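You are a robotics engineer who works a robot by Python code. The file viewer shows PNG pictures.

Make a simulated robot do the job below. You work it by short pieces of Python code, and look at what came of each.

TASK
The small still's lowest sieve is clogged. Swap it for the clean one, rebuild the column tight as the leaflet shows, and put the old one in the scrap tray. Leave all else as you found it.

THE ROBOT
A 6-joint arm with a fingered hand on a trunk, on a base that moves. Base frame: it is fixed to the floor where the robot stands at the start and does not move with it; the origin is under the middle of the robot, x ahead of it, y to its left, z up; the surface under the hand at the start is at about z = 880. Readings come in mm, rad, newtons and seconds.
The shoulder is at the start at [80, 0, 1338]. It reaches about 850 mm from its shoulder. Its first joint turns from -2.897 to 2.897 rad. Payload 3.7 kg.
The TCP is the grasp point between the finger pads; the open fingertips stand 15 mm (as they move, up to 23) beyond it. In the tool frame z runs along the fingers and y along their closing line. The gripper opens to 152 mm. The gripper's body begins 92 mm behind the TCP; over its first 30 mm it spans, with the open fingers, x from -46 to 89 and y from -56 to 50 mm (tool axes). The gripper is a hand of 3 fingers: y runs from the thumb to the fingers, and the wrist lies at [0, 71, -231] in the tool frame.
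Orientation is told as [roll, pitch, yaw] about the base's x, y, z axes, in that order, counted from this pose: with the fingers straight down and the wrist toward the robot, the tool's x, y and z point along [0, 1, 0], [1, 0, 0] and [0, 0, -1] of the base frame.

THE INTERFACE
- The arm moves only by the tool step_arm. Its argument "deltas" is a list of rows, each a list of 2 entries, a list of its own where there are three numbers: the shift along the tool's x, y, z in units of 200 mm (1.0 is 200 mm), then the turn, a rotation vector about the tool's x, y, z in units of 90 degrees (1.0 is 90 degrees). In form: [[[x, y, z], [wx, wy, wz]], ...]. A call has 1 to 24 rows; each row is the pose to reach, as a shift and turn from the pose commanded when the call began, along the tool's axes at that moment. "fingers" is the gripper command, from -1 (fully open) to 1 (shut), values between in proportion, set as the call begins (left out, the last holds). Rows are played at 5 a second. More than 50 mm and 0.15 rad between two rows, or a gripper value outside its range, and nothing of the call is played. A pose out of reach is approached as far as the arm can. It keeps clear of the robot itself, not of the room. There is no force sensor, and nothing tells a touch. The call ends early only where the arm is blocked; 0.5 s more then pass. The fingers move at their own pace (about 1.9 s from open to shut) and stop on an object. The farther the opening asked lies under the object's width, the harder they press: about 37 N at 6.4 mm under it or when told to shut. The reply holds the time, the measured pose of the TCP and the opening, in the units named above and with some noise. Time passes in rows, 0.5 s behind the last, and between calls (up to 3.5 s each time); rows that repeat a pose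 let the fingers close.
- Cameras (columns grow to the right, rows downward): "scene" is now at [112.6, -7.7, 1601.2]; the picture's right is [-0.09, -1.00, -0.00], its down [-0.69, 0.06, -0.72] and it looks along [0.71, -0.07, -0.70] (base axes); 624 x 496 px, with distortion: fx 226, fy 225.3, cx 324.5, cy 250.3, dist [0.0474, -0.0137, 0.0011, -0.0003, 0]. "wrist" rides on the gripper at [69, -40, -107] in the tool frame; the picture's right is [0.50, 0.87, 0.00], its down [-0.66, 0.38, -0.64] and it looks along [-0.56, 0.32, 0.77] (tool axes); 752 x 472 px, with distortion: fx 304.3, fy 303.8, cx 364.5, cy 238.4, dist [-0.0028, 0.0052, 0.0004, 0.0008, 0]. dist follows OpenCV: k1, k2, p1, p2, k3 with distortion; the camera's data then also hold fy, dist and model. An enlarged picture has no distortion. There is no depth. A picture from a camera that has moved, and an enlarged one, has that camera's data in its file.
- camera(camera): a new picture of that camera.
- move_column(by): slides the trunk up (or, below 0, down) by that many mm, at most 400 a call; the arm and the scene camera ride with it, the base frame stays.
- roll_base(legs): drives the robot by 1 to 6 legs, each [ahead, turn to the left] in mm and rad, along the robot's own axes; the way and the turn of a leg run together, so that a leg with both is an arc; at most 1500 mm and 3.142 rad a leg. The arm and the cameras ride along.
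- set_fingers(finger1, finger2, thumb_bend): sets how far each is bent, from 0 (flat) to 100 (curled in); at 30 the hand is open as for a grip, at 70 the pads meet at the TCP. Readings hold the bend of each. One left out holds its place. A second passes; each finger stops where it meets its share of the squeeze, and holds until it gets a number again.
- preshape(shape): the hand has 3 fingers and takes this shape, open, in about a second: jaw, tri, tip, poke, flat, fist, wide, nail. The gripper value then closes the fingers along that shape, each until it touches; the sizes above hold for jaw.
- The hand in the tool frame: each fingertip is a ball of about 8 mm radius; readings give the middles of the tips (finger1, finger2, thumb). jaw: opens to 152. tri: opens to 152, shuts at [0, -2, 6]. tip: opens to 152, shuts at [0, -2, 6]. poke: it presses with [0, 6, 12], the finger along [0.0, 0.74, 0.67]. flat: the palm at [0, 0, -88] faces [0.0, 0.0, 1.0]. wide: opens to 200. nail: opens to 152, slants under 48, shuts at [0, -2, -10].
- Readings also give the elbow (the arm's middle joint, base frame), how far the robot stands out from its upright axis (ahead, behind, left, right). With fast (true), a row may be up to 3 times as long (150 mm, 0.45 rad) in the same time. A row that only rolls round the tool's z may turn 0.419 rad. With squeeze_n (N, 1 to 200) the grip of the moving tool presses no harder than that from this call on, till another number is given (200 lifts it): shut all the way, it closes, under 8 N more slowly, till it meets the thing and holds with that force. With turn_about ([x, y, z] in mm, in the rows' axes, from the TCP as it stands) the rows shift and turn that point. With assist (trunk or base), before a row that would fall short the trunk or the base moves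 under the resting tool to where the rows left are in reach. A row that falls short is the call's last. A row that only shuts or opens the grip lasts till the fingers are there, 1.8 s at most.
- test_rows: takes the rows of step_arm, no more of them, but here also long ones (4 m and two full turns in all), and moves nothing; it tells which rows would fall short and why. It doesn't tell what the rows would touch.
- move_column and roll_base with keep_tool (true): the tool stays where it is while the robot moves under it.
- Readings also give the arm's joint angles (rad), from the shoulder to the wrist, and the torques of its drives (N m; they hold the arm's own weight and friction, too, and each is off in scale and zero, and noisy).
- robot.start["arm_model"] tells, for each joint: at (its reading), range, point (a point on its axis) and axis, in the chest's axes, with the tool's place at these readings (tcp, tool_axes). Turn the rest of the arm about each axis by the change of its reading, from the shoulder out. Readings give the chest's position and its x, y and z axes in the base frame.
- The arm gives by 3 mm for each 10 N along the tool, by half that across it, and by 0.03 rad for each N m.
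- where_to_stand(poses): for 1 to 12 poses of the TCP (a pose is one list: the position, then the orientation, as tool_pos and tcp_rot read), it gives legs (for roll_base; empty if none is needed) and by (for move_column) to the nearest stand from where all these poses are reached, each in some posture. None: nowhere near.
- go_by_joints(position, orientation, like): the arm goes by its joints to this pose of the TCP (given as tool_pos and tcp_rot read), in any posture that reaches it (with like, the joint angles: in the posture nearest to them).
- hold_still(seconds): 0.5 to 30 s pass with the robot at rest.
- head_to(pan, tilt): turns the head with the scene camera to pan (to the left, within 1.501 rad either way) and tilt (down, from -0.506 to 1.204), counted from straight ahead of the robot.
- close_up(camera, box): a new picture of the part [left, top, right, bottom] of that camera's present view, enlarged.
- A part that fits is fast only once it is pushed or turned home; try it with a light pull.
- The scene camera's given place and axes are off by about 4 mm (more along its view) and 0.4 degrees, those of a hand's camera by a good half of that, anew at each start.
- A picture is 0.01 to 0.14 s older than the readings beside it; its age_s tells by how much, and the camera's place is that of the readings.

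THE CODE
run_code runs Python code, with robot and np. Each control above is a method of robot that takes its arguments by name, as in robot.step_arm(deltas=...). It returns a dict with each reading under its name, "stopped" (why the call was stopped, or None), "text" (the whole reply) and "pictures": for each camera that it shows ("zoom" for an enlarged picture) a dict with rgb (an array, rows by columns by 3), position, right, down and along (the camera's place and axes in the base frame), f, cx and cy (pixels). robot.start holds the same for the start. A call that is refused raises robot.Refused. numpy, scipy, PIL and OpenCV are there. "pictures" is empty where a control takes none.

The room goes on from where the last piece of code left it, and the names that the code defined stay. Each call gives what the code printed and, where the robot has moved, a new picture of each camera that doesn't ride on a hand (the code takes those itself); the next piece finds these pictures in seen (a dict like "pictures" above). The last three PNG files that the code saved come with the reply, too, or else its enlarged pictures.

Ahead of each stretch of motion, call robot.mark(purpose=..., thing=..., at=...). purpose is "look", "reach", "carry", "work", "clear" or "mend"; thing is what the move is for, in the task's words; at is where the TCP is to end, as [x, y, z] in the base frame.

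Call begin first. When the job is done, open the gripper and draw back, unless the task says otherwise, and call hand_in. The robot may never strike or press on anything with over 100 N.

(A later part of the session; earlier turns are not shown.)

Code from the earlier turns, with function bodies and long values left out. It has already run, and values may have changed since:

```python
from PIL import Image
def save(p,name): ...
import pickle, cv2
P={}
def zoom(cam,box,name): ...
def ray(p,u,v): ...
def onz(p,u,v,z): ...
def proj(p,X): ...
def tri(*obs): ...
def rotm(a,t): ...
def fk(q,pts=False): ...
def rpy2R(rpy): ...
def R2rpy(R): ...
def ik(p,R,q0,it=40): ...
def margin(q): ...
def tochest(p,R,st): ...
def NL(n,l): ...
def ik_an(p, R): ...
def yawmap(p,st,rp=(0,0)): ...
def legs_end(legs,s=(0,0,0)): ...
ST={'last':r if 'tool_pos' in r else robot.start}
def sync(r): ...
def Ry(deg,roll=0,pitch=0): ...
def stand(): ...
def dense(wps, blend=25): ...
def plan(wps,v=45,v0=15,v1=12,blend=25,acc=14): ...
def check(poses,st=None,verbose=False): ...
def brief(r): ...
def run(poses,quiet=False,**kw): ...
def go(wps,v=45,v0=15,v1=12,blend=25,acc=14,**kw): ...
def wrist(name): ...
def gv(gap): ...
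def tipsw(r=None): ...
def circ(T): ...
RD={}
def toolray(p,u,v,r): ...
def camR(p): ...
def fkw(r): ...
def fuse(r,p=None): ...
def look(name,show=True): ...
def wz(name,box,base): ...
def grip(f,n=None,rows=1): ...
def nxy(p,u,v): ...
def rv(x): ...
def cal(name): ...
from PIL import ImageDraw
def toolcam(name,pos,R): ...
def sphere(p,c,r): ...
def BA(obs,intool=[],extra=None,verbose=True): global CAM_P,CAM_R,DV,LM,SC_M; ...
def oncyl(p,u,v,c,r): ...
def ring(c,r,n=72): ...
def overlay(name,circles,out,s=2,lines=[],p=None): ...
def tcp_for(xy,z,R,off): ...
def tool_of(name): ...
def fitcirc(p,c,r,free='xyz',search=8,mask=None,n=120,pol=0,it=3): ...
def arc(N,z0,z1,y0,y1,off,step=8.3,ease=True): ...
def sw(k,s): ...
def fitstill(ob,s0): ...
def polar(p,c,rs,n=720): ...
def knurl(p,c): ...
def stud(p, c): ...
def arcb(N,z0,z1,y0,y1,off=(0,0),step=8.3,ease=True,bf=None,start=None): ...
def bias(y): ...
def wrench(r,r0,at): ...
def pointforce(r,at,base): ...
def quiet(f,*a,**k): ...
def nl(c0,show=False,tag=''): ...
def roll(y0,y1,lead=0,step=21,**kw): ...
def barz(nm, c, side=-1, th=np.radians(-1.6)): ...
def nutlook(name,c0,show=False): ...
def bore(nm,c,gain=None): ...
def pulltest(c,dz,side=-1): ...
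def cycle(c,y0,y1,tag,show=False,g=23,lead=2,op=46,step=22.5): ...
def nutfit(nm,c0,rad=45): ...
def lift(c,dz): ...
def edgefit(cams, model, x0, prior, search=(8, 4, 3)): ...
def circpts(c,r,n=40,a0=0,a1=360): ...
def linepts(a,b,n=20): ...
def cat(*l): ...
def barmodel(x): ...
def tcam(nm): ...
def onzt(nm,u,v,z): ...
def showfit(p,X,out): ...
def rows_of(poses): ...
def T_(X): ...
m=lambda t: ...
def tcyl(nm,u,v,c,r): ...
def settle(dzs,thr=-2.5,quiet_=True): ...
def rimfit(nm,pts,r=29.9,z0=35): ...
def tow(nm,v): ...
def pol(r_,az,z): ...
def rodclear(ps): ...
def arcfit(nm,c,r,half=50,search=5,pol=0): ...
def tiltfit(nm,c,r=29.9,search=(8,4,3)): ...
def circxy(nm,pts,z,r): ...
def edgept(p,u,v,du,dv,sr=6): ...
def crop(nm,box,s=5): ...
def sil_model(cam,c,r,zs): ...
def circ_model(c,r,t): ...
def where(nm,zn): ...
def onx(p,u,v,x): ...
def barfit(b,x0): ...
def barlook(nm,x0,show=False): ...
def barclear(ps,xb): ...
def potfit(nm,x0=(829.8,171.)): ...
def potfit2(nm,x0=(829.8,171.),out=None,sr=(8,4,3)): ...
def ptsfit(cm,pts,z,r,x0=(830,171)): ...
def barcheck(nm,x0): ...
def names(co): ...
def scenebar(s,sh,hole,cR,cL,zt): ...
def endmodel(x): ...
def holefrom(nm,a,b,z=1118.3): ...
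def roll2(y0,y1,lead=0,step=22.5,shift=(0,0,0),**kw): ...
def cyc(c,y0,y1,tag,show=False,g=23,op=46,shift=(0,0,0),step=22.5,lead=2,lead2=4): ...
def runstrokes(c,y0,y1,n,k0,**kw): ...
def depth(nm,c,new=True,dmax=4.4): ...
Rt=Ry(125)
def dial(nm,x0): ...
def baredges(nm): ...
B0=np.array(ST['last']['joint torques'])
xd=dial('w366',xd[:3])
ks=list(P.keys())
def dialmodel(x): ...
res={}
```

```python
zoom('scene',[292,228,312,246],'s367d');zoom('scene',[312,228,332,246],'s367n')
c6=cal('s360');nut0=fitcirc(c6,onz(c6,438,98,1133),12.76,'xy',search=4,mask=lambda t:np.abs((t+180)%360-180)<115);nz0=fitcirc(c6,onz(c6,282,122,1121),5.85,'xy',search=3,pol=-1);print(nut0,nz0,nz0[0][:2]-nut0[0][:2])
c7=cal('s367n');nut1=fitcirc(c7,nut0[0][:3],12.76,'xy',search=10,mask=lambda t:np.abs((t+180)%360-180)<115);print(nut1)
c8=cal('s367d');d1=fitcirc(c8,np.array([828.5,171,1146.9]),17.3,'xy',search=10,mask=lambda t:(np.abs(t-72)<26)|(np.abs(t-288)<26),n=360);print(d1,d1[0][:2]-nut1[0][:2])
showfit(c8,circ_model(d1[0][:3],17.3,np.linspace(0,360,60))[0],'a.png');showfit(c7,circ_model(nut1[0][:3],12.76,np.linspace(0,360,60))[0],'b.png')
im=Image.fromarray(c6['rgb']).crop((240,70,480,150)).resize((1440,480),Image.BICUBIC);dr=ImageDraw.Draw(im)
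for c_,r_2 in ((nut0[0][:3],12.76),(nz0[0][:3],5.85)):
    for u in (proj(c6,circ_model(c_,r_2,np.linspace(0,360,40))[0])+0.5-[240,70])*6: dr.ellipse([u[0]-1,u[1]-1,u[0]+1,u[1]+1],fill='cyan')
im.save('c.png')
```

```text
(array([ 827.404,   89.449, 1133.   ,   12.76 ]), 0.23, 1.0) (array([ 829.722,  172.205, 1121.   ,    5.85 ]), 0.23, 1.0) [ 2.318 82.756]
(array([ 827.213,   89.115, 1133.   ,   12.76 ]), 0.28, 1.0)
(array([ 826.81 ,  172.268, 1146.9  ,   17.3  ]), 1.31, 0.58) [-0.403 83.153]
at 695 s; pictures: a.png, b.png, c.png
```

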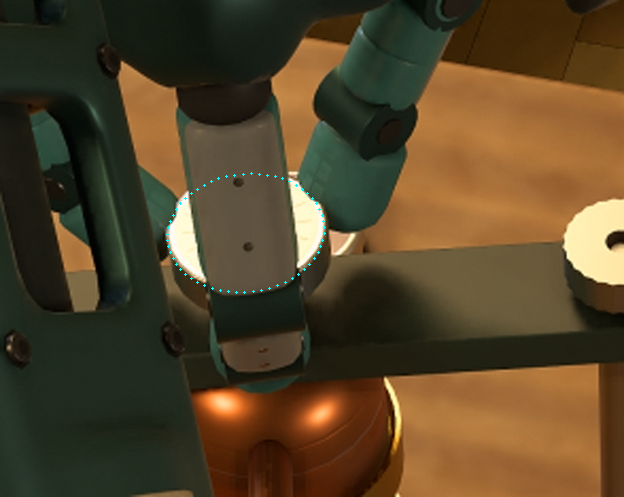

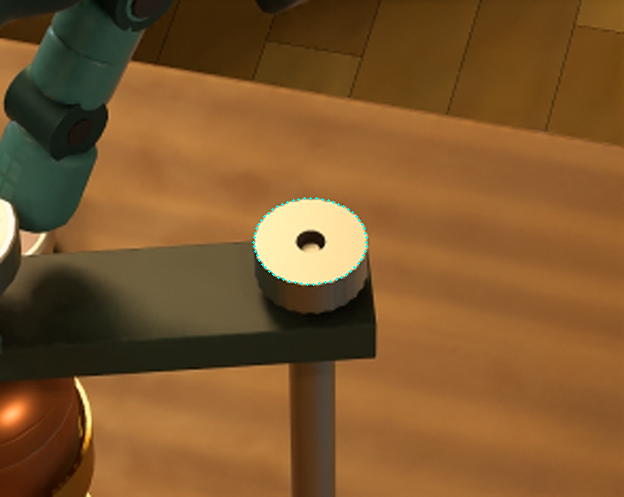

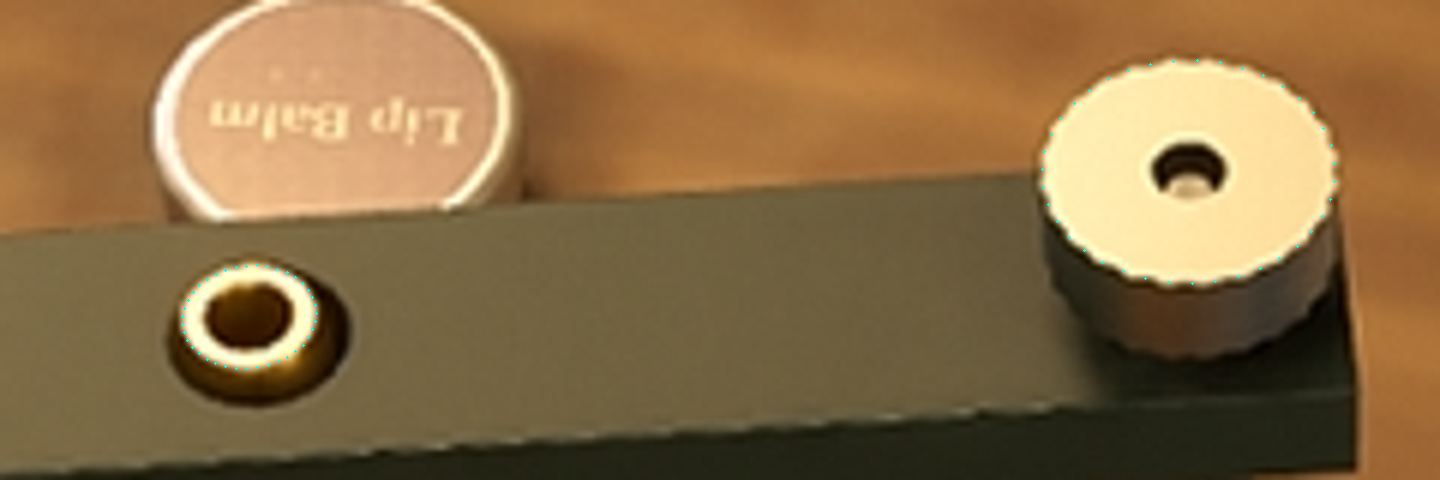

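```python
robot.mark(purpose='work',thing='thermometer',at=[827,173,1141])
p1=ST['p'].copy()
r=run([(p1+[0,0,-1.3],Rt),(p1+[0,0,-2.6],Rt)],quiet=True);F=pointforce(r,tipsw().mean(0),B0)[0];print('F',F.round(1))
xd=dial('w368',xd[:3]);zoom('scene',[292,228,312,246],'s368d');None
```

```text
F [ 0.5  1.8 -5.7]
w368 fused [ 827.202  172.959 1146.956] cmd [ 826.45   173.816 1142.4  ] dev [ 0.752 -0.857  4.556] spread [0.596 0.231 0.323] rot dev [-0.254 -0.52  -0.066] 
   tip circle (array([ 829.661,  172.154, 1141.898]), 23.606045206852635) in tool (array([-1.525, -2.023,  5.067]), 23.608571359235505)
dial in tool (array([-1.279, -2.608,  1.945, 17.3  ]), 0.56, 0.77) world [ 829.8  171.5 1145. ]
at 696 s; pictures: scene, w368_z.png, s368d.png
```

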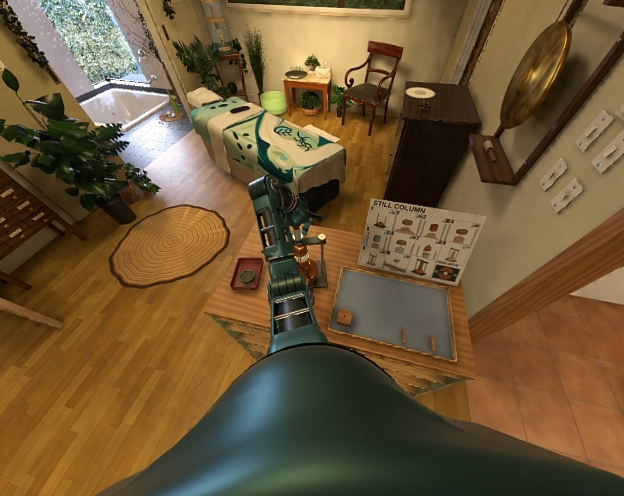

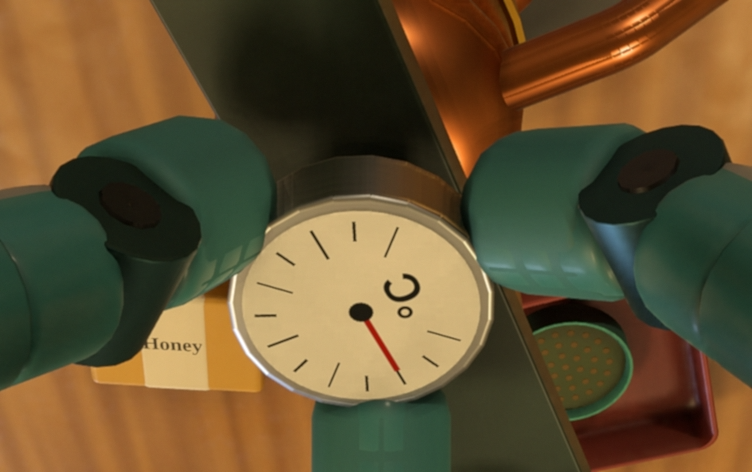

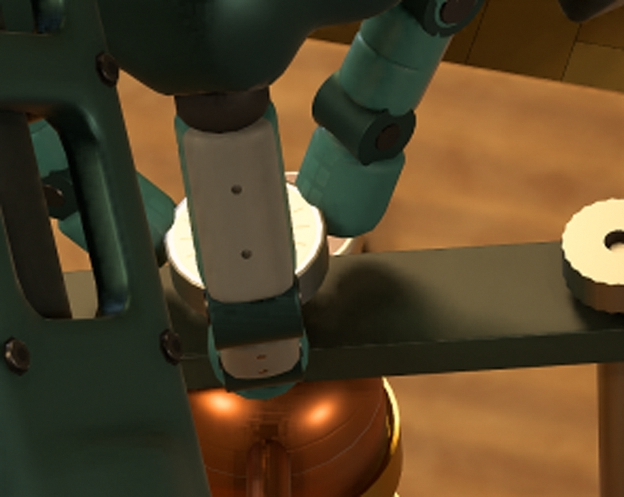

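```python
p1=ST['p'].copy()
r=run([(p1+[0,-0.3,-2.5],Rt),(p1+[0,-0.3,-5],Rt),(p1+[0,-0.3,-7.2],Rt)],quiet=True);F=pointforce(r,tipsw().mean(0),B0)[0];print('F',F.round(1))
xd=dial('w369',xd[:3]);zoom('scene',[292,228,312,246],'s369d');None
```

```text
F [  0.9   1.5 -10.5]
w369 fused [ 826.442  171.48  1142.041] cmd [ 826.45   173.516 1135.2  ] dev [-0.008 -2.036  6.841] spread [0.653 0.807 0.335] rot dev [-0.201 -0.76  -0.04 ] 
   tip circle (array([ 828.902,  170.677, 1137.521]), 23.613458621302673) in tool (array([-1.519, -2.02 ,  4.533]), 23.611476063223737)
dial in tool (array([-1.067, -2.702,  1.021, 17.3  ]), 0.49, 0.81) world [ 828.9  169.9 1141.1]
at 697 s; pictures: scene, w369_z.png, s369d.png
```

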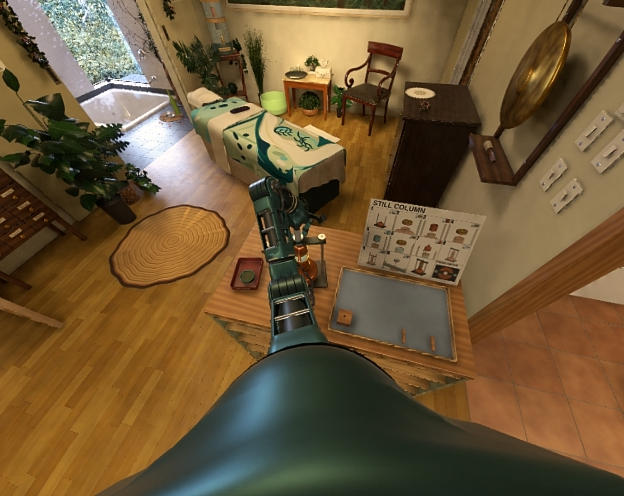

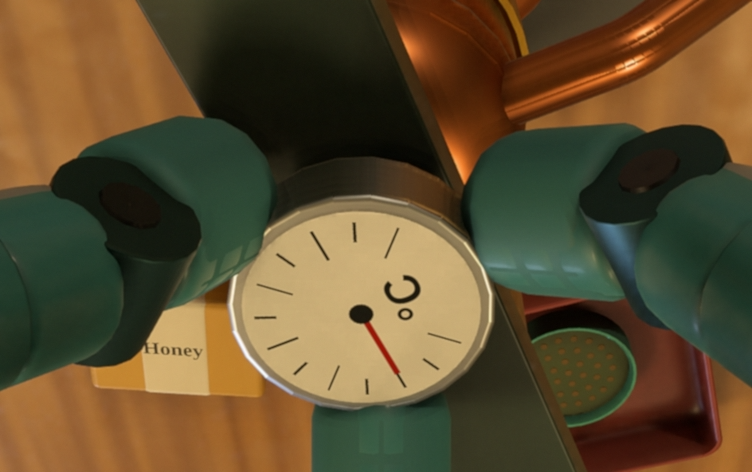

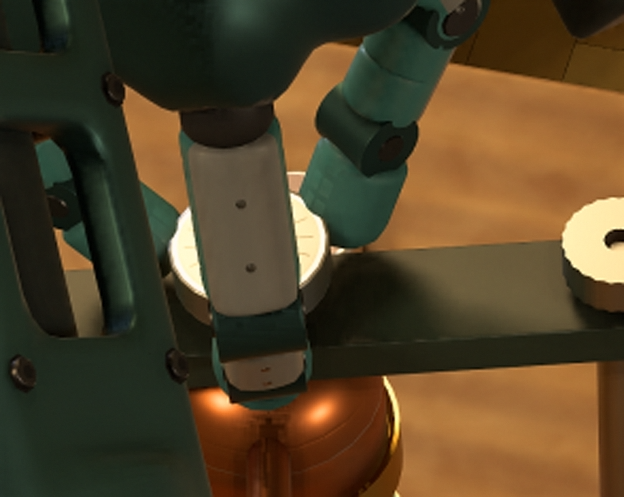

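```python
def nutsin(nm,uvR,uvL):
    tcw=tcam(nm);z0=P[nm]['tp'][2]-1133
    def mdl(x):
        c_=np.array([x[0],x[1],x[2]]);u_=np.array([np.cos(x[3]),np.sin(x[3]),0])
        return cat(circ_model(c_-81.9*u_,12.76,np.linspace(0,360,60)),circ_model(c_+81.9*u_,12.76,np.linspace(60,250,40)),circ_model(c_+81.9*u_,3.28,np.linspace(0,360,20)))
    a=P[nm]['tR'].T@(np.array([827.4,89.1,1133])-P[nm]['tp']) if uvR is None else onz(tcw,*uvR,z0);b=onz(tcw,*uvL,z0)
    return mdl,a,b,tcw,z0
ims=[Image.fromarray(P[k]['rgb']).crop((150,0,520,360)).resize((925,900),Image.BICUBIC) for k in ('w4','w369')]
o_=Image.new('RGB',(1850,900));[o_.paste(i,(925*k,0)) for k,i in enumerate(ims)];o_.save('a.png')
save(P['s1_still'],'b.png')
```

```text
at 697 s; pictures: a.png, b.png
```

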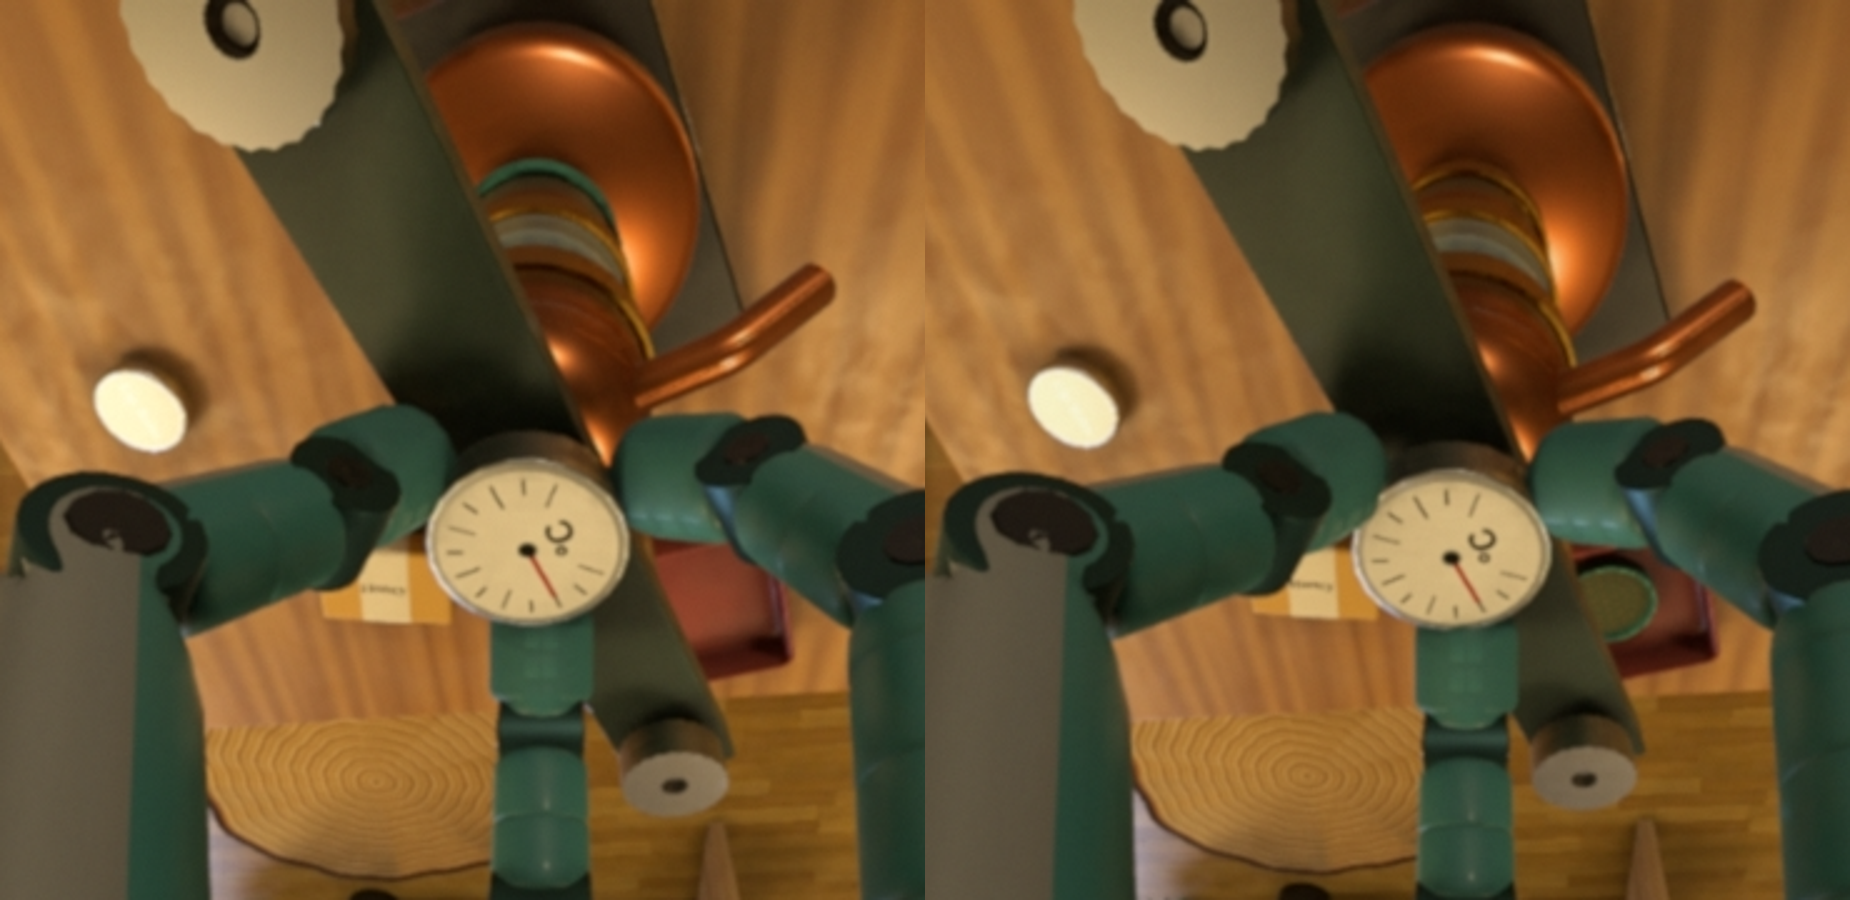

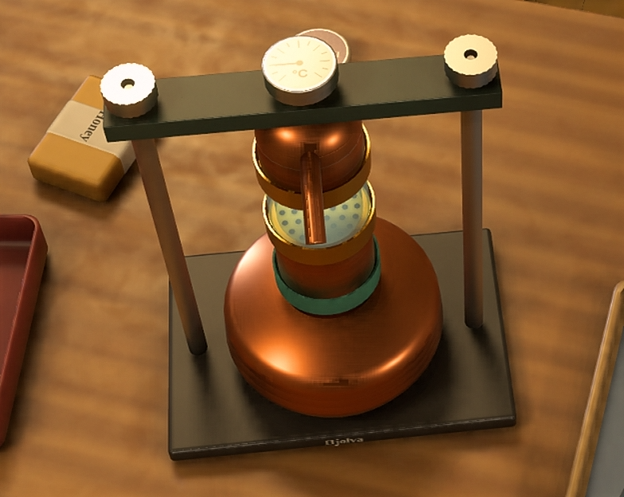

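```python
def hts(nm,R_,L_,H_):
    tcw=tcam(nm);f=lambda u:(150+u[0]/2.5-0.3,u[1]/2.5-0.3);cw=cal(nm)
    zs=np.linspace(1120,1145,251);dd=[np.linalg.norm(onz(cw,*f(R_),z)-onz(cw,*f(L_),z)) for z in zs];z=zs[np.argmin(np.abs(np.array(dd)-163.8))]
    a,b=onz(cw,*f(R_),z),onz(cw,*f(L_),z);m=(a+b)/2
    print(nm,'nut z',z.round(1),'mid',m.round(1),[ (dz,(onz(cw,*f(H_),z+dz)-m)[:2].round(1)) for dz in (3,4,5,6,7,8)])
hts('w4',(233,26),(675,786),(528,550));hts('w369',(256,28),(659,779),(526,557))
zoom('scene',[294,231,308,245],'s369e');zoom('scene',[314,231,328,245],'s369n')
c1=cal('s1_still');nR=fitcirc(c1,onz(c1,471,53,1133),12.76,'xy',search=4,mask=lambda t:np.abs((t+180)%360-180)<115);nL=fitcirc(c1,onz(c1,128,83,1133),12.76,'xy',search=4,mask=lambda t:np.abs((t+180)%360-180)<115)
m=(nR[0]+nL[0])/2;print(nR,nL,[ (dz,(onz(c1,300,63,1133+dz)-m[:3])[:2].round(1)) for dz in (3,4,5,6)])
```

```text
w4 nut z 1132.7 mid [ 832.   170.9 1132.7] [(3, array([0.6, 0.6])), (4, array([ 0.3, -0. ])), (5, array([-0.1, -0.7])), (6, array([-0.4, -1.4])), (7, array([-0.7, -2. ])), (8, array([-1.1, -2.7]))]
w369 nut z 1132.3 mid [ 829.3  169.8 1132.3] [(3, array([1.5, 3.6])), (4, array([1.2, 2.9])), (5, array([0.8, 2.2])), (6, array([0.5, 1.6])), (7, array([0.1, 0.9])), (8, array([-0.3,  0.2]))]
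(array([ 832.52 ,   89.139, 1133.   ,   12.76 ]), 0.22, 1.0) (array([ 831.832,  253.113, 1133.   ,   12.76 ]), 0.25, 1.0) [(3, array([ 0.8, -0.3])), (4, array([-0. , -0.4])), (5, array([-0.9, -0.5])), (6, array([-1.7, -0.5]))]
at 697 s; pictures: s369e.png, s369n.png
```

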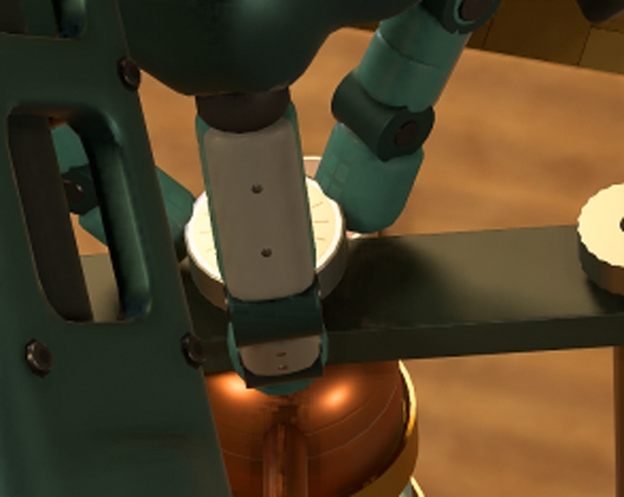

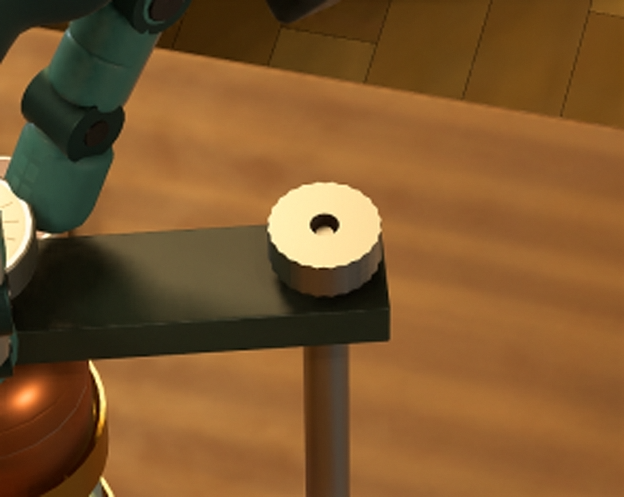

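```python
p1=ST['p'].copy()
r=run([(p1+[0,-0.2,-1.2],Rt),(p1+[0,-0.2,-2.5],Rt),(p1+[0,-0.2,-3.7],Rt)],quiet=True,squeeze_n=20);F=pointforce(r,tipsw().mean(0),B0)[0];print('F',F.round(1),r['fingertips'])
xd=dial('w370',xd[:3])
def hts2(nm,g=((150+256/2.5,28/2.5),(150+659/2.5,779/2.5),(150+526/2.5,557/2.5))):
    cw=cal(nm);wz(nm+'_R',[222,0,292,44],nm);wz(nm+'_L',[385,290,445,330],nm)
    a=fitcirc(cal(nm+'_R'),onz(cw,*g[0],1133),3.28,'xy',search=30,pol=1)[0];a=fitcirc(cal(nm+'_R'),a[:3],3.28,'xy',search=8,pol=1)[0]
    b=fitcirc(cal(nm+'_L'),onz(cw,*g[1],1133),12.76,'xy',search=25,mask=lambda t:np.abs((t-75+180)%360-180)<110)[0]
    cz=cal(nm+'_z');gr=cv2.GaussianBlur(cz['rgb'].astype(np.float32).max(2),(0,0),4);sub=gr[290:345,335:390];v,u=np.unravel_index(sub.argmin(),sub.shape);hub=(u+335,v+290)
    o_=cw['position'];s=163.8/np.linalg.norm(a[:3]-b[:3]);a2,b2=o_+s*(a[:3]-o_),o_+s*(b[:3]-o_);m=(a2+b2)/2
    print(nm,'nut z',m[2].round(1),'hub',hub,[(dz,(onz(cz,*hub,m[2]+dz)-m)[:2].round(1)) for dz in (3,4,5,6,7)])
hts2('w370');zoom('scene',[294,231,308,245],'s370e');save(P['w370_z'],'a.png')
```

```text
F [ -0.1   0.  -10.6] [[18.7, 9.9, 4.2], [-19.9, 12.8, 4.6], [0.7, -24.4, 5.3]]
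w370 fused [ 826.776  172.35  1139.97 ] cmd [ 826.45   173.316 1131.5  ] dev [ 0.326 -0.966  8.47 ] spread [0.229 0.868 0.638] rot dev [-0.155 -0.834  0.036] 
   tip circle (array([ 828.887,  172.126, 1135.278]), 23.16857443978861) in tool (array([-1.554, -1.344,  4.7  ]), 23.165628216096554)
dial in tool (array([-2.394, -1.973,  3.469, 17.3  ]), 1.35, 0.53) world [ 829.9  172.1 1136.5]
w370 nut z 1131.1 hub (np.int64(362), np.int64(318)) [(3, array([1.8, 3.9])), (4, array([1.5, 3.2])), (5, array([1.1, 2.5])), (6, array([0.7, 1.8])), (7, array([0.4, 1.1]))]
at 698 s; pictures: scene, w370_L.png, s370e.png, a.png
```

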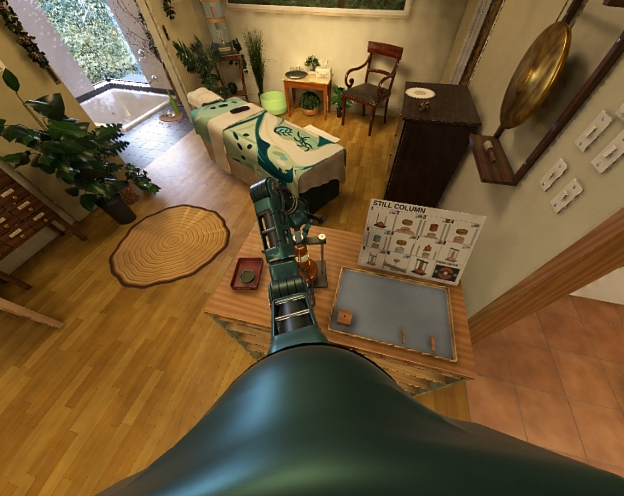

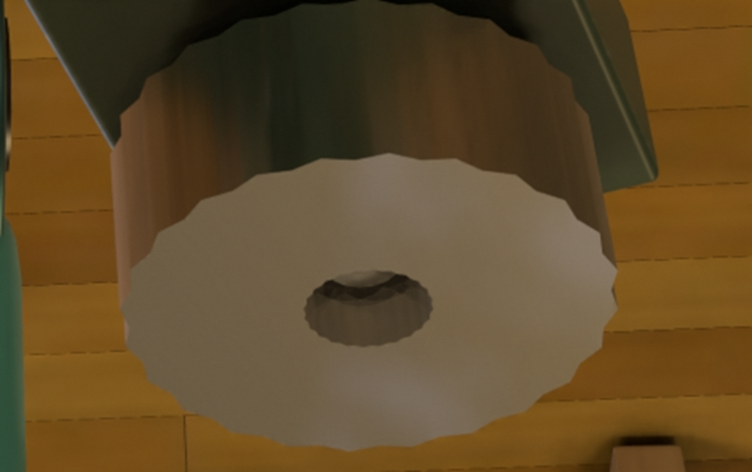

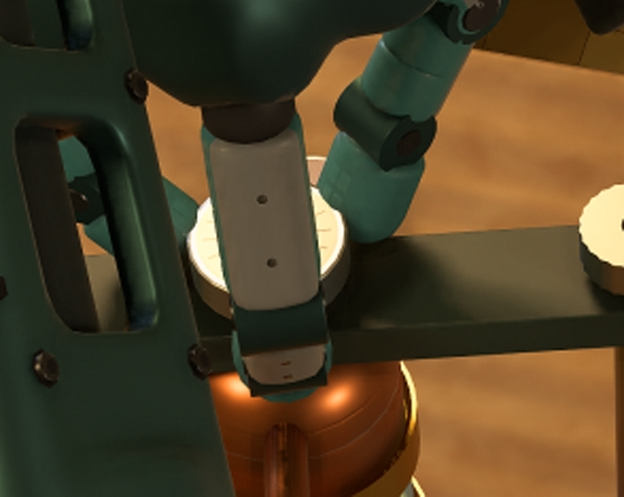

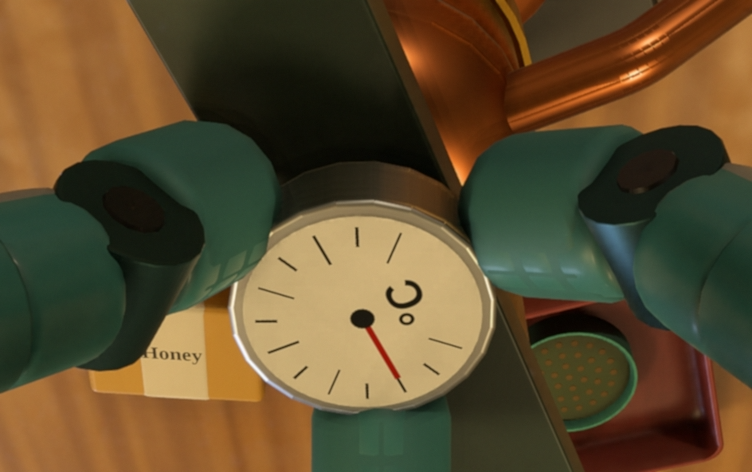

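```python
zoom('scene',[314,231,328,245],'s370n')
ims=[Image.fromarray(P[k]['rgb']).crop((160,150,380,340)).resize((880,760),Image.BICUBIC) for k in ('s369e','s370e')]
o_=Image.new('RGB',(1760,760));[o_.paste(i,(880*k,0)) for k,i in enumerate(ims)];o_.save('a.png')
Image.fromarray(P['s1_still']['rgb']).crop((245,20,355,115)).resize((880,760),Image.BICUBIC).save('b.png')
def dscene(nm,c0):
    cm=cal(nm)
    def mdl(x):
        return cat(circ_model(x[:3],17.5,np.r_[np.linspace(95,128,14),np.linspace(232,275,16)]),circ_model(x[:3]-[0,0,10.5],17.5,np.r_[np.linspace(100,128,12),np.linspace(232,255,10)]))
    x=edgefit([cm],mdl,np.array(c0,float),np.array([.01,2,5]),search=(8,5,3));return x,mdl(x[0])[0]
for s in ('s369','s370'):
    c7=cal(s+'n');n1=fitcirc(c7,nut0[0][:3],12.76,'xy',search=10,mask=lambda t:np.abs((t+180)%360-180)<115)[0]
    x,X=dscene(s+'e',[n1[0]+2.3,n1[1]+82.76,1139]);print(s,n1,x);showfit(cal(s+'e'),X,s+'f.png')
```

```text
s369 [ 827.199   89.104 1133.      12.76 ] (array([ 829.499,  172.209, 1139.549]), 0.71, 0.85, 52)
s370 [ 827.183   89.197 1133.      12.76 ] (array([ 829.483,  172.377, 1136.821]), 0.49, 0.83, 52)
at 698 s; pictures: b.png, s369f.png, s370f.png
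```

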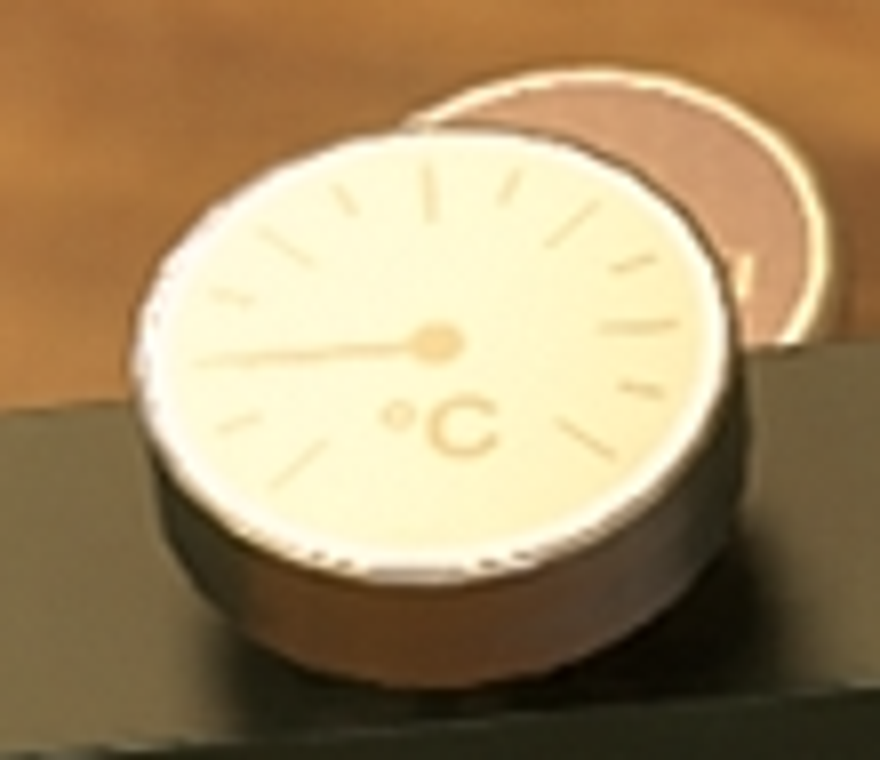

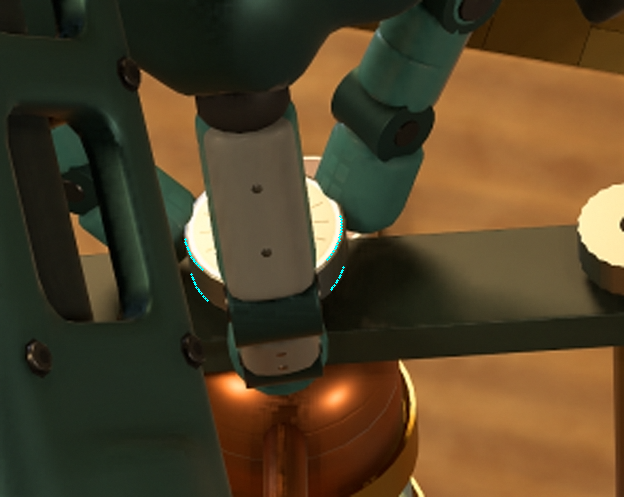

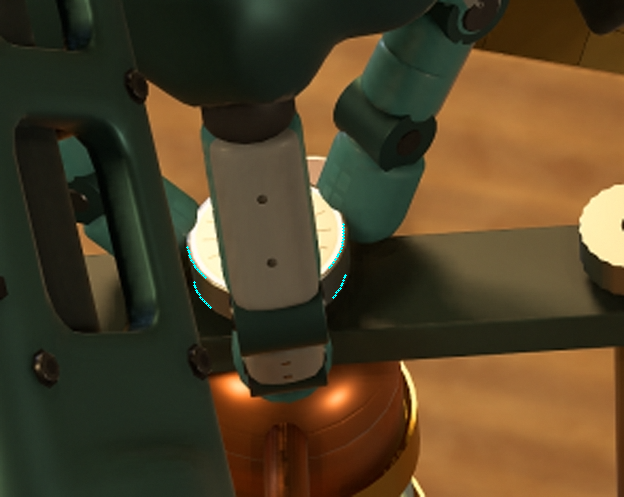

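```python
for dx in (0,0.3):
    x,X=dscene('s1_still',[m[0]+dx,m[1],1137]);print(x)
x=edgefit([tcam('w370_z')],dialmodel,np.r_[-1.2,-2.5,0.3,0,0,11],np.array([3,3,3,.1,.1,2]),search=(8,4,3,2));print(x[0][:3].round(2),np.degrees(x[0][3:5]).round(1),x[1:],tow('w370',x[0]))
print(RD['w370']['joint torques'],RD['w369']['joint torques'],RD['w368']['joint torques'],RD['w363']['joint torques'])
```

```text
(array([ 832.176,  171.265, 1136.804]), 0.26, 0.96, 52)
(array([ 832.476,  171.289, 1136.405]), 0.24, 0.96, 52)
[-1.31 -2.36  0.36] [0.5 0.6] (0.49, 0.98, 117) [ 829.205  171.167 1139.649]
[0.99, 12.05, 0.71, 2.64, 0.12, -0.19, 0.35] [-0.32, 12.94, 1.59, 2.3, 0.3, 0.01, 0.54] [-0.43, 15.41, 1.53, 3.59, 0.16, 0.19, 0.48] [0.58, 17.35, 0.92, 5.6, -0.57, 0.36, 0.37]
at 698 s; pictures: none, as the robot has not moved
```

```python
p1=ST['p'].copy()
r=run([(p1+[0,0,-1.5],Rt)],quiet=True);F=pointforce(r,tipsw().mean(0),B0)[0];print('F',F.round(1),r['tool_pos'],r['joint torques'])
zoom('scene',[314,231,328,245],'s371n');zoom('scene',[294,231,308,245],'s371e')
n1=fitcirc(cal('s371n'),nut0[0][:3],12.76,'xy',search=10,mask=lambda t:np.abs((t+180)%360-180)<115)[0]
x,X=dscene('s371e',[n1[0]+2.3,n1[1]+82.76,1137]);print(n1,x)
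```

```text
!! t: 698.4
tool_pos: [827.0, 171.1, 1138.9]
tcp_rot: [-0.011, 0.011, 2.183]
finger_gap: 35.5
shape: jaw
bend: [64.0, 63.0, 60.0]
fingertips: [[18.7, 9.9, 4.2], [-19.9, 12.8, 4.6], [0.7, -24.4, 5.3]]
joint angles: [-0.161, 0.768, 0.0, 1.363, -0.635, -1.735, -2.244]
joint torques: [0.8, 10.74, 1.16, 1.73, 0.25, -0.3, 0.36]
elbow: [547.7, 190.9, 1258.0]
joints allow a turn about the tool's z of: [0.698, -0.873]
trunk travel left (down, up): [-840.0, 0.0]
robot x, y, heading: [211.3, 145.9, 0.011]
stands out: [668.0, 268.0, 304.0, 304.0]
chest position: [207.8, 145.7, 1478.7]
chest axes: [[1.0, 0.009, 0.0017], [-0.009, 1.0, 0.0], [-0.0017, -0.0001, 1.0]]
head pan, tilt: [-0.12, 0.92]
F [ -0.    0.  -13.4] [827.0, 171.1, 1138.9] [0.8, 10.74, 1.16, 1.73, 0.25, -0.3, 0.36]
[ 827.176   89.163 1133.      12.76 ] (array([ 829.476,  172.346, 1136.794]), 0.44, 0.85, 52)
at 698 s; pictures: scene, s371n.png, s371e.png
```

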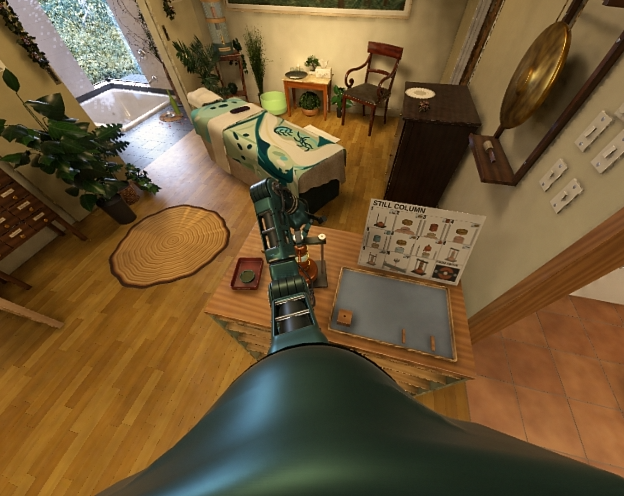

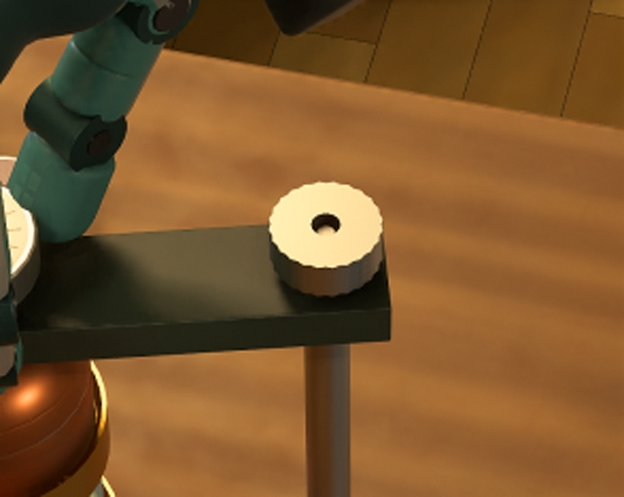

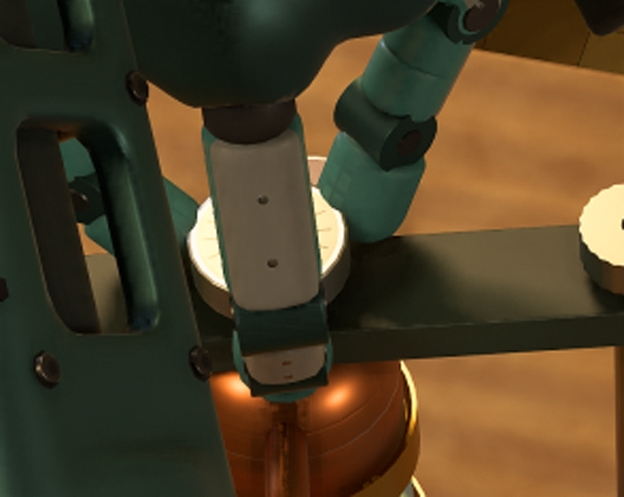

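```python
print(r['stopped'],ST['p'])
ST['p']=p1+[0,0,-1.5];ST['R']=Rt
robot.mark(purpose='clear',thing='thermometer',at=[700,150,1150])
p2=ST['p'].copy()
r=robot.step_arm(deltas=rows_of([(p2+[0,0,3.5],Rt),(p2+[0,0,6.8],Rt)]));ST['last']=r;ST['p']=p2+[0,0,6.8];brief(r)
print('F',pointforce(r,tipsw().mean(0),B0)[0].round(1))
p2=ST['p'].copy()
wps=[((p2[0],p2[1],1172),Rt),((770,150,1165),Ry(130)),((660,40,1090),Ry(122))]
ps=plan(wps,v=42,v0=8,v1=10,blend=20,acc=11);print(len(ps),check(ps))
for p_,R_ in ps: print(p_.round(0),round(np.degrees(R2rpy(R_))[2],1),check([(p_,R_)]))
```

```text
None [ 827.   171.1 1138.9]
t 699.3 stopped None pos [827.1, 171.3, 1139.6] rot [ -0.29   0.34 124.85] gap 35.6 bend [64.0, 63.0, 60.0] 
  tips [[18.7, 9.9, 4.2], [-19.9, 12.8, 4.6], [-0.1, -24.1, 5.4]] 
  q [-0.162, 0.771, 0.0, 1.365, -0.635, -1.744, -2.25] tq [0.24, 16.65, 0.69, 3.74, 0.08, 0.15, 0.42] chest [208.9, 144.6, 1480.1]
F [ 0.   1.4 -4.4]
10 0.105
[ 826.  173. 1144.] 125.0 0.251
[ 826.  173. 1161.] 125.0 0.213
[ 810.  166. 1170.] 126.5 0.165
[ 775.  151. 1165.] 129.6 0.12
[ 748.  128. 1150.] 128.4 0.105
[ 723.  103. 1133.] 126.6 0.112
[ 698.   78. 1116.] 124.7 0.131
[ 679.   59. 1103.] 123.3 0.155
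[ 666.   46. 1094.] 122.4 0.175
[ 660.   40. 1090.] 122.0 0.186
at 699 s; pictures: scene
```

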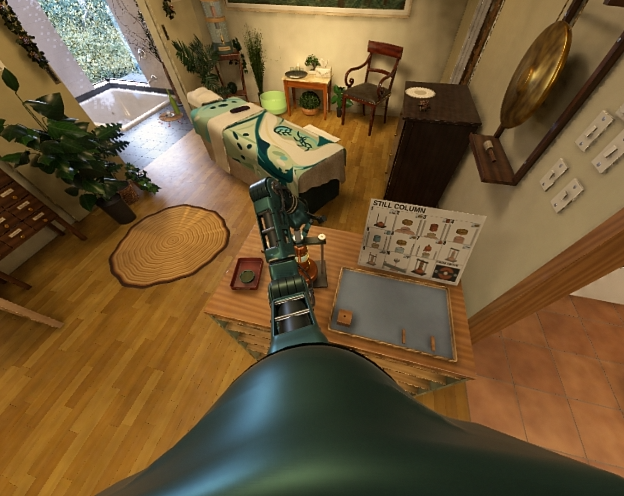

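```python
wps=[((p2[0],p2[1],1176),Rt),((765,148,1172),Ry(130)),((655,-10,1090),Ry(120))]
ps=plan(wps,v=44,v0=10,v1=10,blend=20,acc=12);print(len(ps),check(ps));assert check(ps)>0.02
robot.mark(purpose='clear',thing='thermometer',at=[655,-10,1090])
r=run([(p2+[0,0,0.7],Rt)]*2+ps,fingers=-1)
look('w380');zoom('scene',[268,222,338,296],'s380');zoom('scene',[200,205,480,375],'s380t');None
```

```text
11 0.086
t 704.4 stopped None pos [654.8, -12.3, 1091.2] rot [ -0.17   0.11 120.09] gap 151.3 bend [30.0, 30.0, 30.0] 
  tips [[72.2, 42.1, 5.9], [-73.0, 41.9, 5.9], [-0.7, -84.8, 5.8]] 
  q [0.293, 0.291, 0.0, 2.058, -0.469, -1.777, -2.613] tq [0.97, 12.42, 1.05, 5.26, -0.42, 0.41, 0.22] chest [208.7, 144.8, 1479.3]
w380 fused [ 654.379  -11.681 1091.126] cmd [ 655.  -10. 1090.] dev [-0.621 -1.681  1.126] spread [0.677 0.477 0.465] rot dev [ 0.019 -0.185  0.084] 
   tip circle (array([ 655.003,  -12.042, 1085.261]), 84.18379789349413) in tool (array([-0.341, -0.617,  5.867]), 84.184063803129)
at 704 s; pictures: scene, w380.png, s380.png, s380t.png
```

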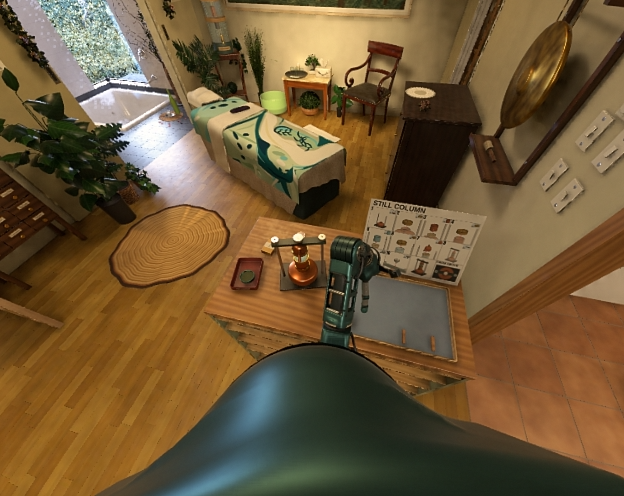

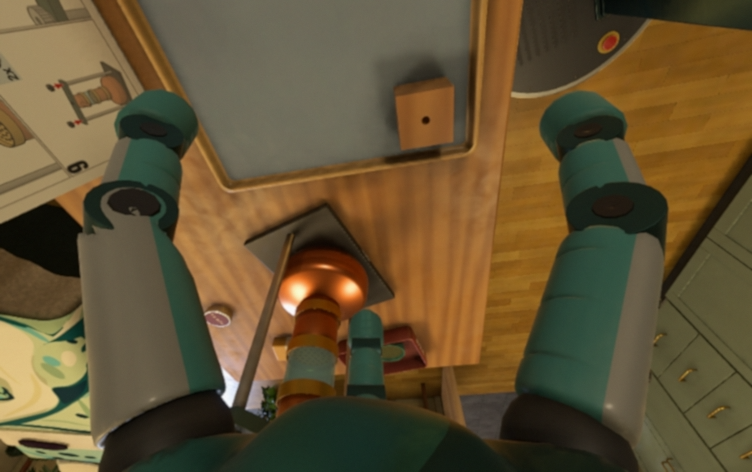

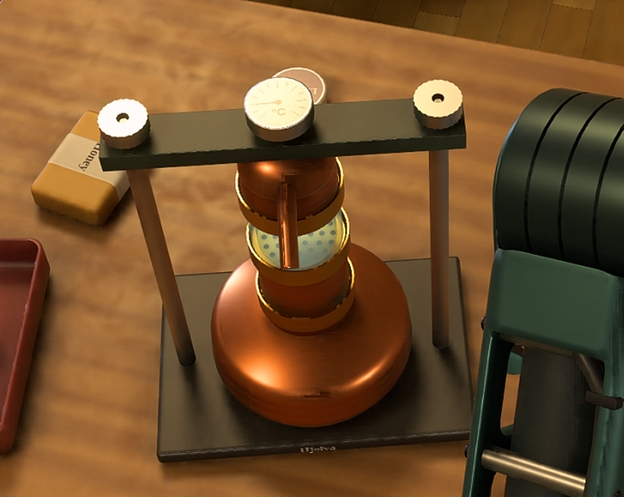

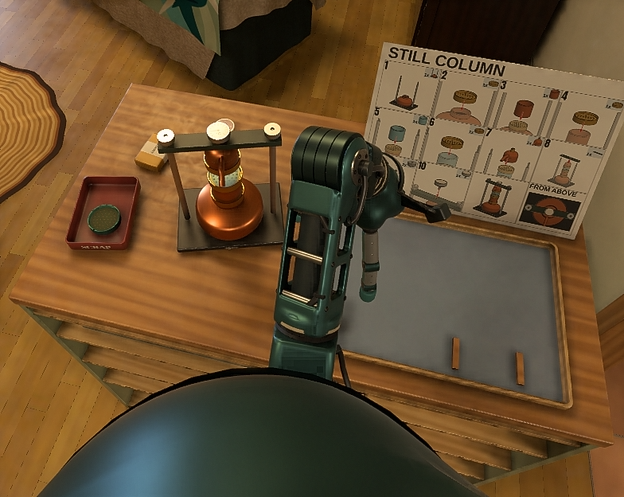

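```python
wz('w380_c',[240,245,380,410],'w380')
c2=cal('s380');mk=lambda t:np.abs((t+180)%360-180)<115
a=fitcirc(c2,onz(c2,438,98,1133),12.76,'xy',search=4,mask=mk)[0];b=fitcirc(c2,onz(c2,123,118,1133),12.76,'xy',search=4,mask=mk)[0]
print('nuts now',a[:2],b[:2],'at start',nR[0][:2],nL[0][:2])
print('dial now',dscene('s380',[a[0]+2.3,a[1]+82.76,1137])[0])
for nm,uv,cN,hd in (('s380',(290,266),(a[0]+2.3,a[1]+82.76),b-a),('s1_still',(316,241),m[:2],nL[0]-nR[0])):
    q=onz(cal(nm),*uv,1080);print(nm,'spout to bar',(np.degrees(np.arctan2(q[1]-cN[1],q[0]-cN[0]))-np.degrees(np.arctan2(hd[1],hd[0])))%360)
print('block hole now',onz(cal('w380'),426,120,917),'before',onz(cal('w6'),240+(1803-1560)/2,110+99/2,917))
zoom('scene',[222,250,272,296],'s380s')
o_=Image.new('RGB',(1248,994))
for k,n_ in enumerate(('s1_scrap','s380s','s1_mat','s380t')): o_.paste(Image.fromarray(P[n_]['rgb']),(624*(k%2),497*(k//2)))
o_.save('a.png')
```

```text
nuts now [827.457  89.381] [831.821 253.116] at start [832.52   89.139] [831.832 253.113]
dial now (array([ 829.757,  172.381, 1137.043]), 0.22, 0.96, 52)
s380 spout to bar 90.15100399235808
s1_still spout to bar 90.14566123230782
block hole now [615.201  26.52  917.   ] before [615.614  26.313 917.   ]
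at 704 s; pictures: w380_c.png, s380s.png, a.png
```

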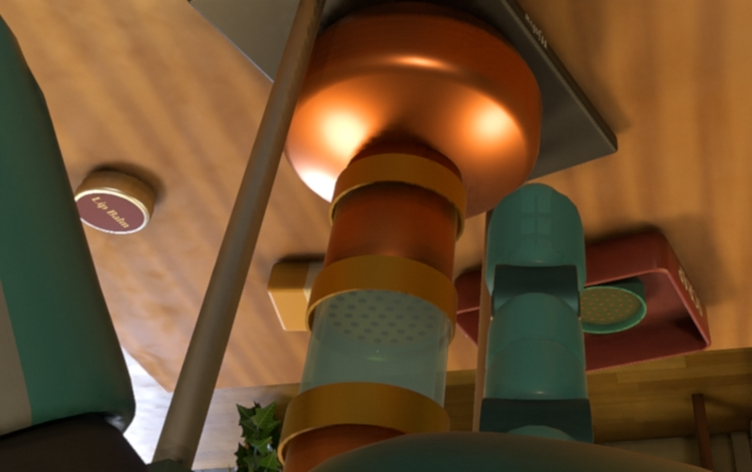

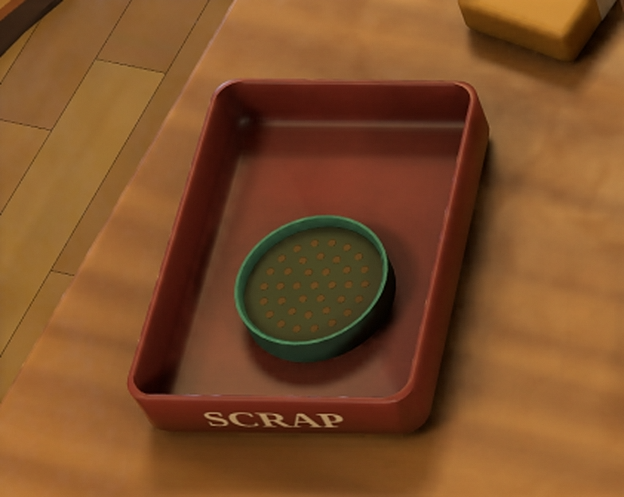

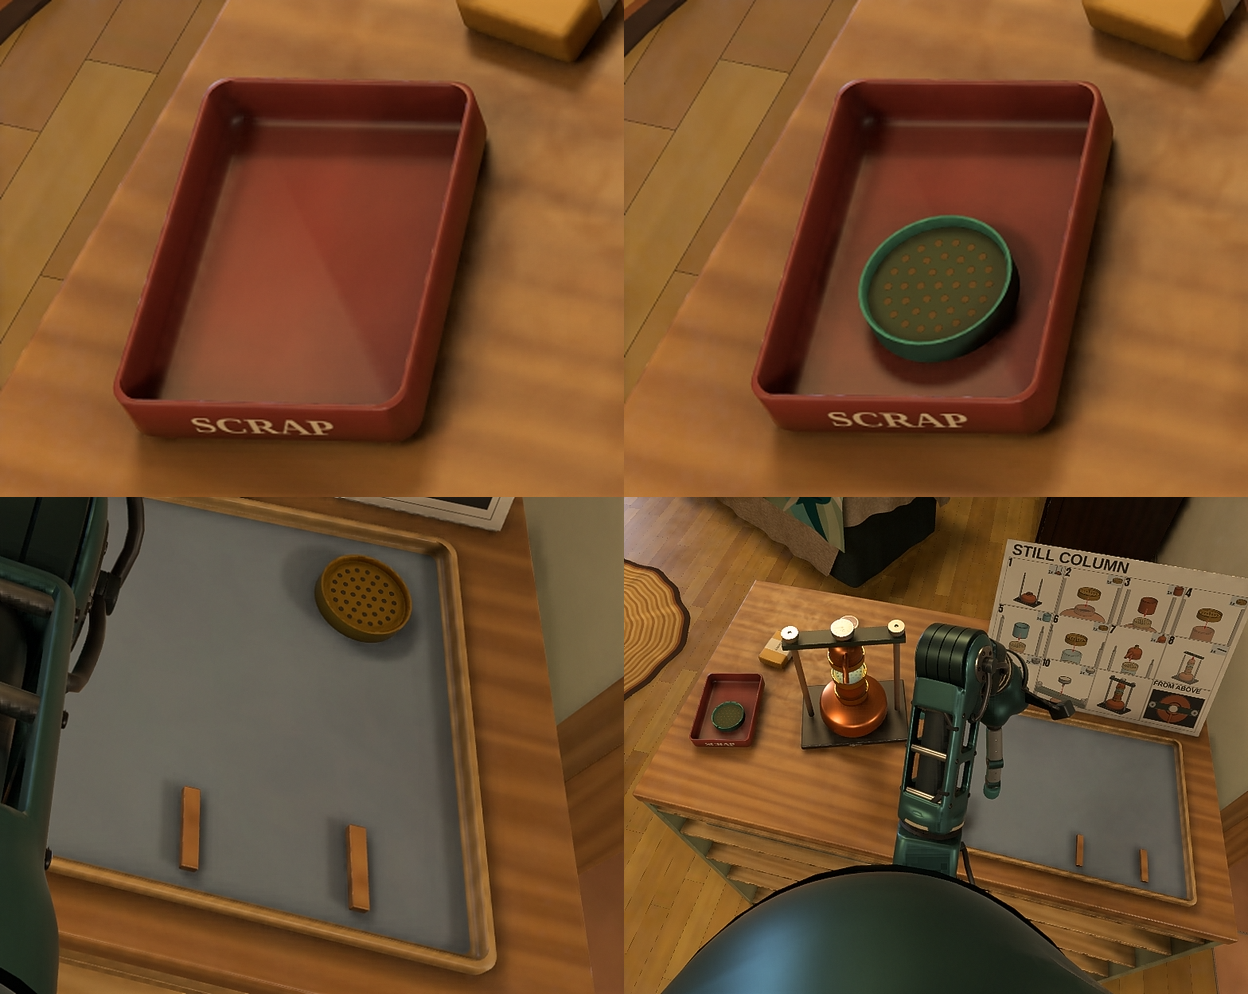

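Request:
hand_in()

```text
Handed in.
```

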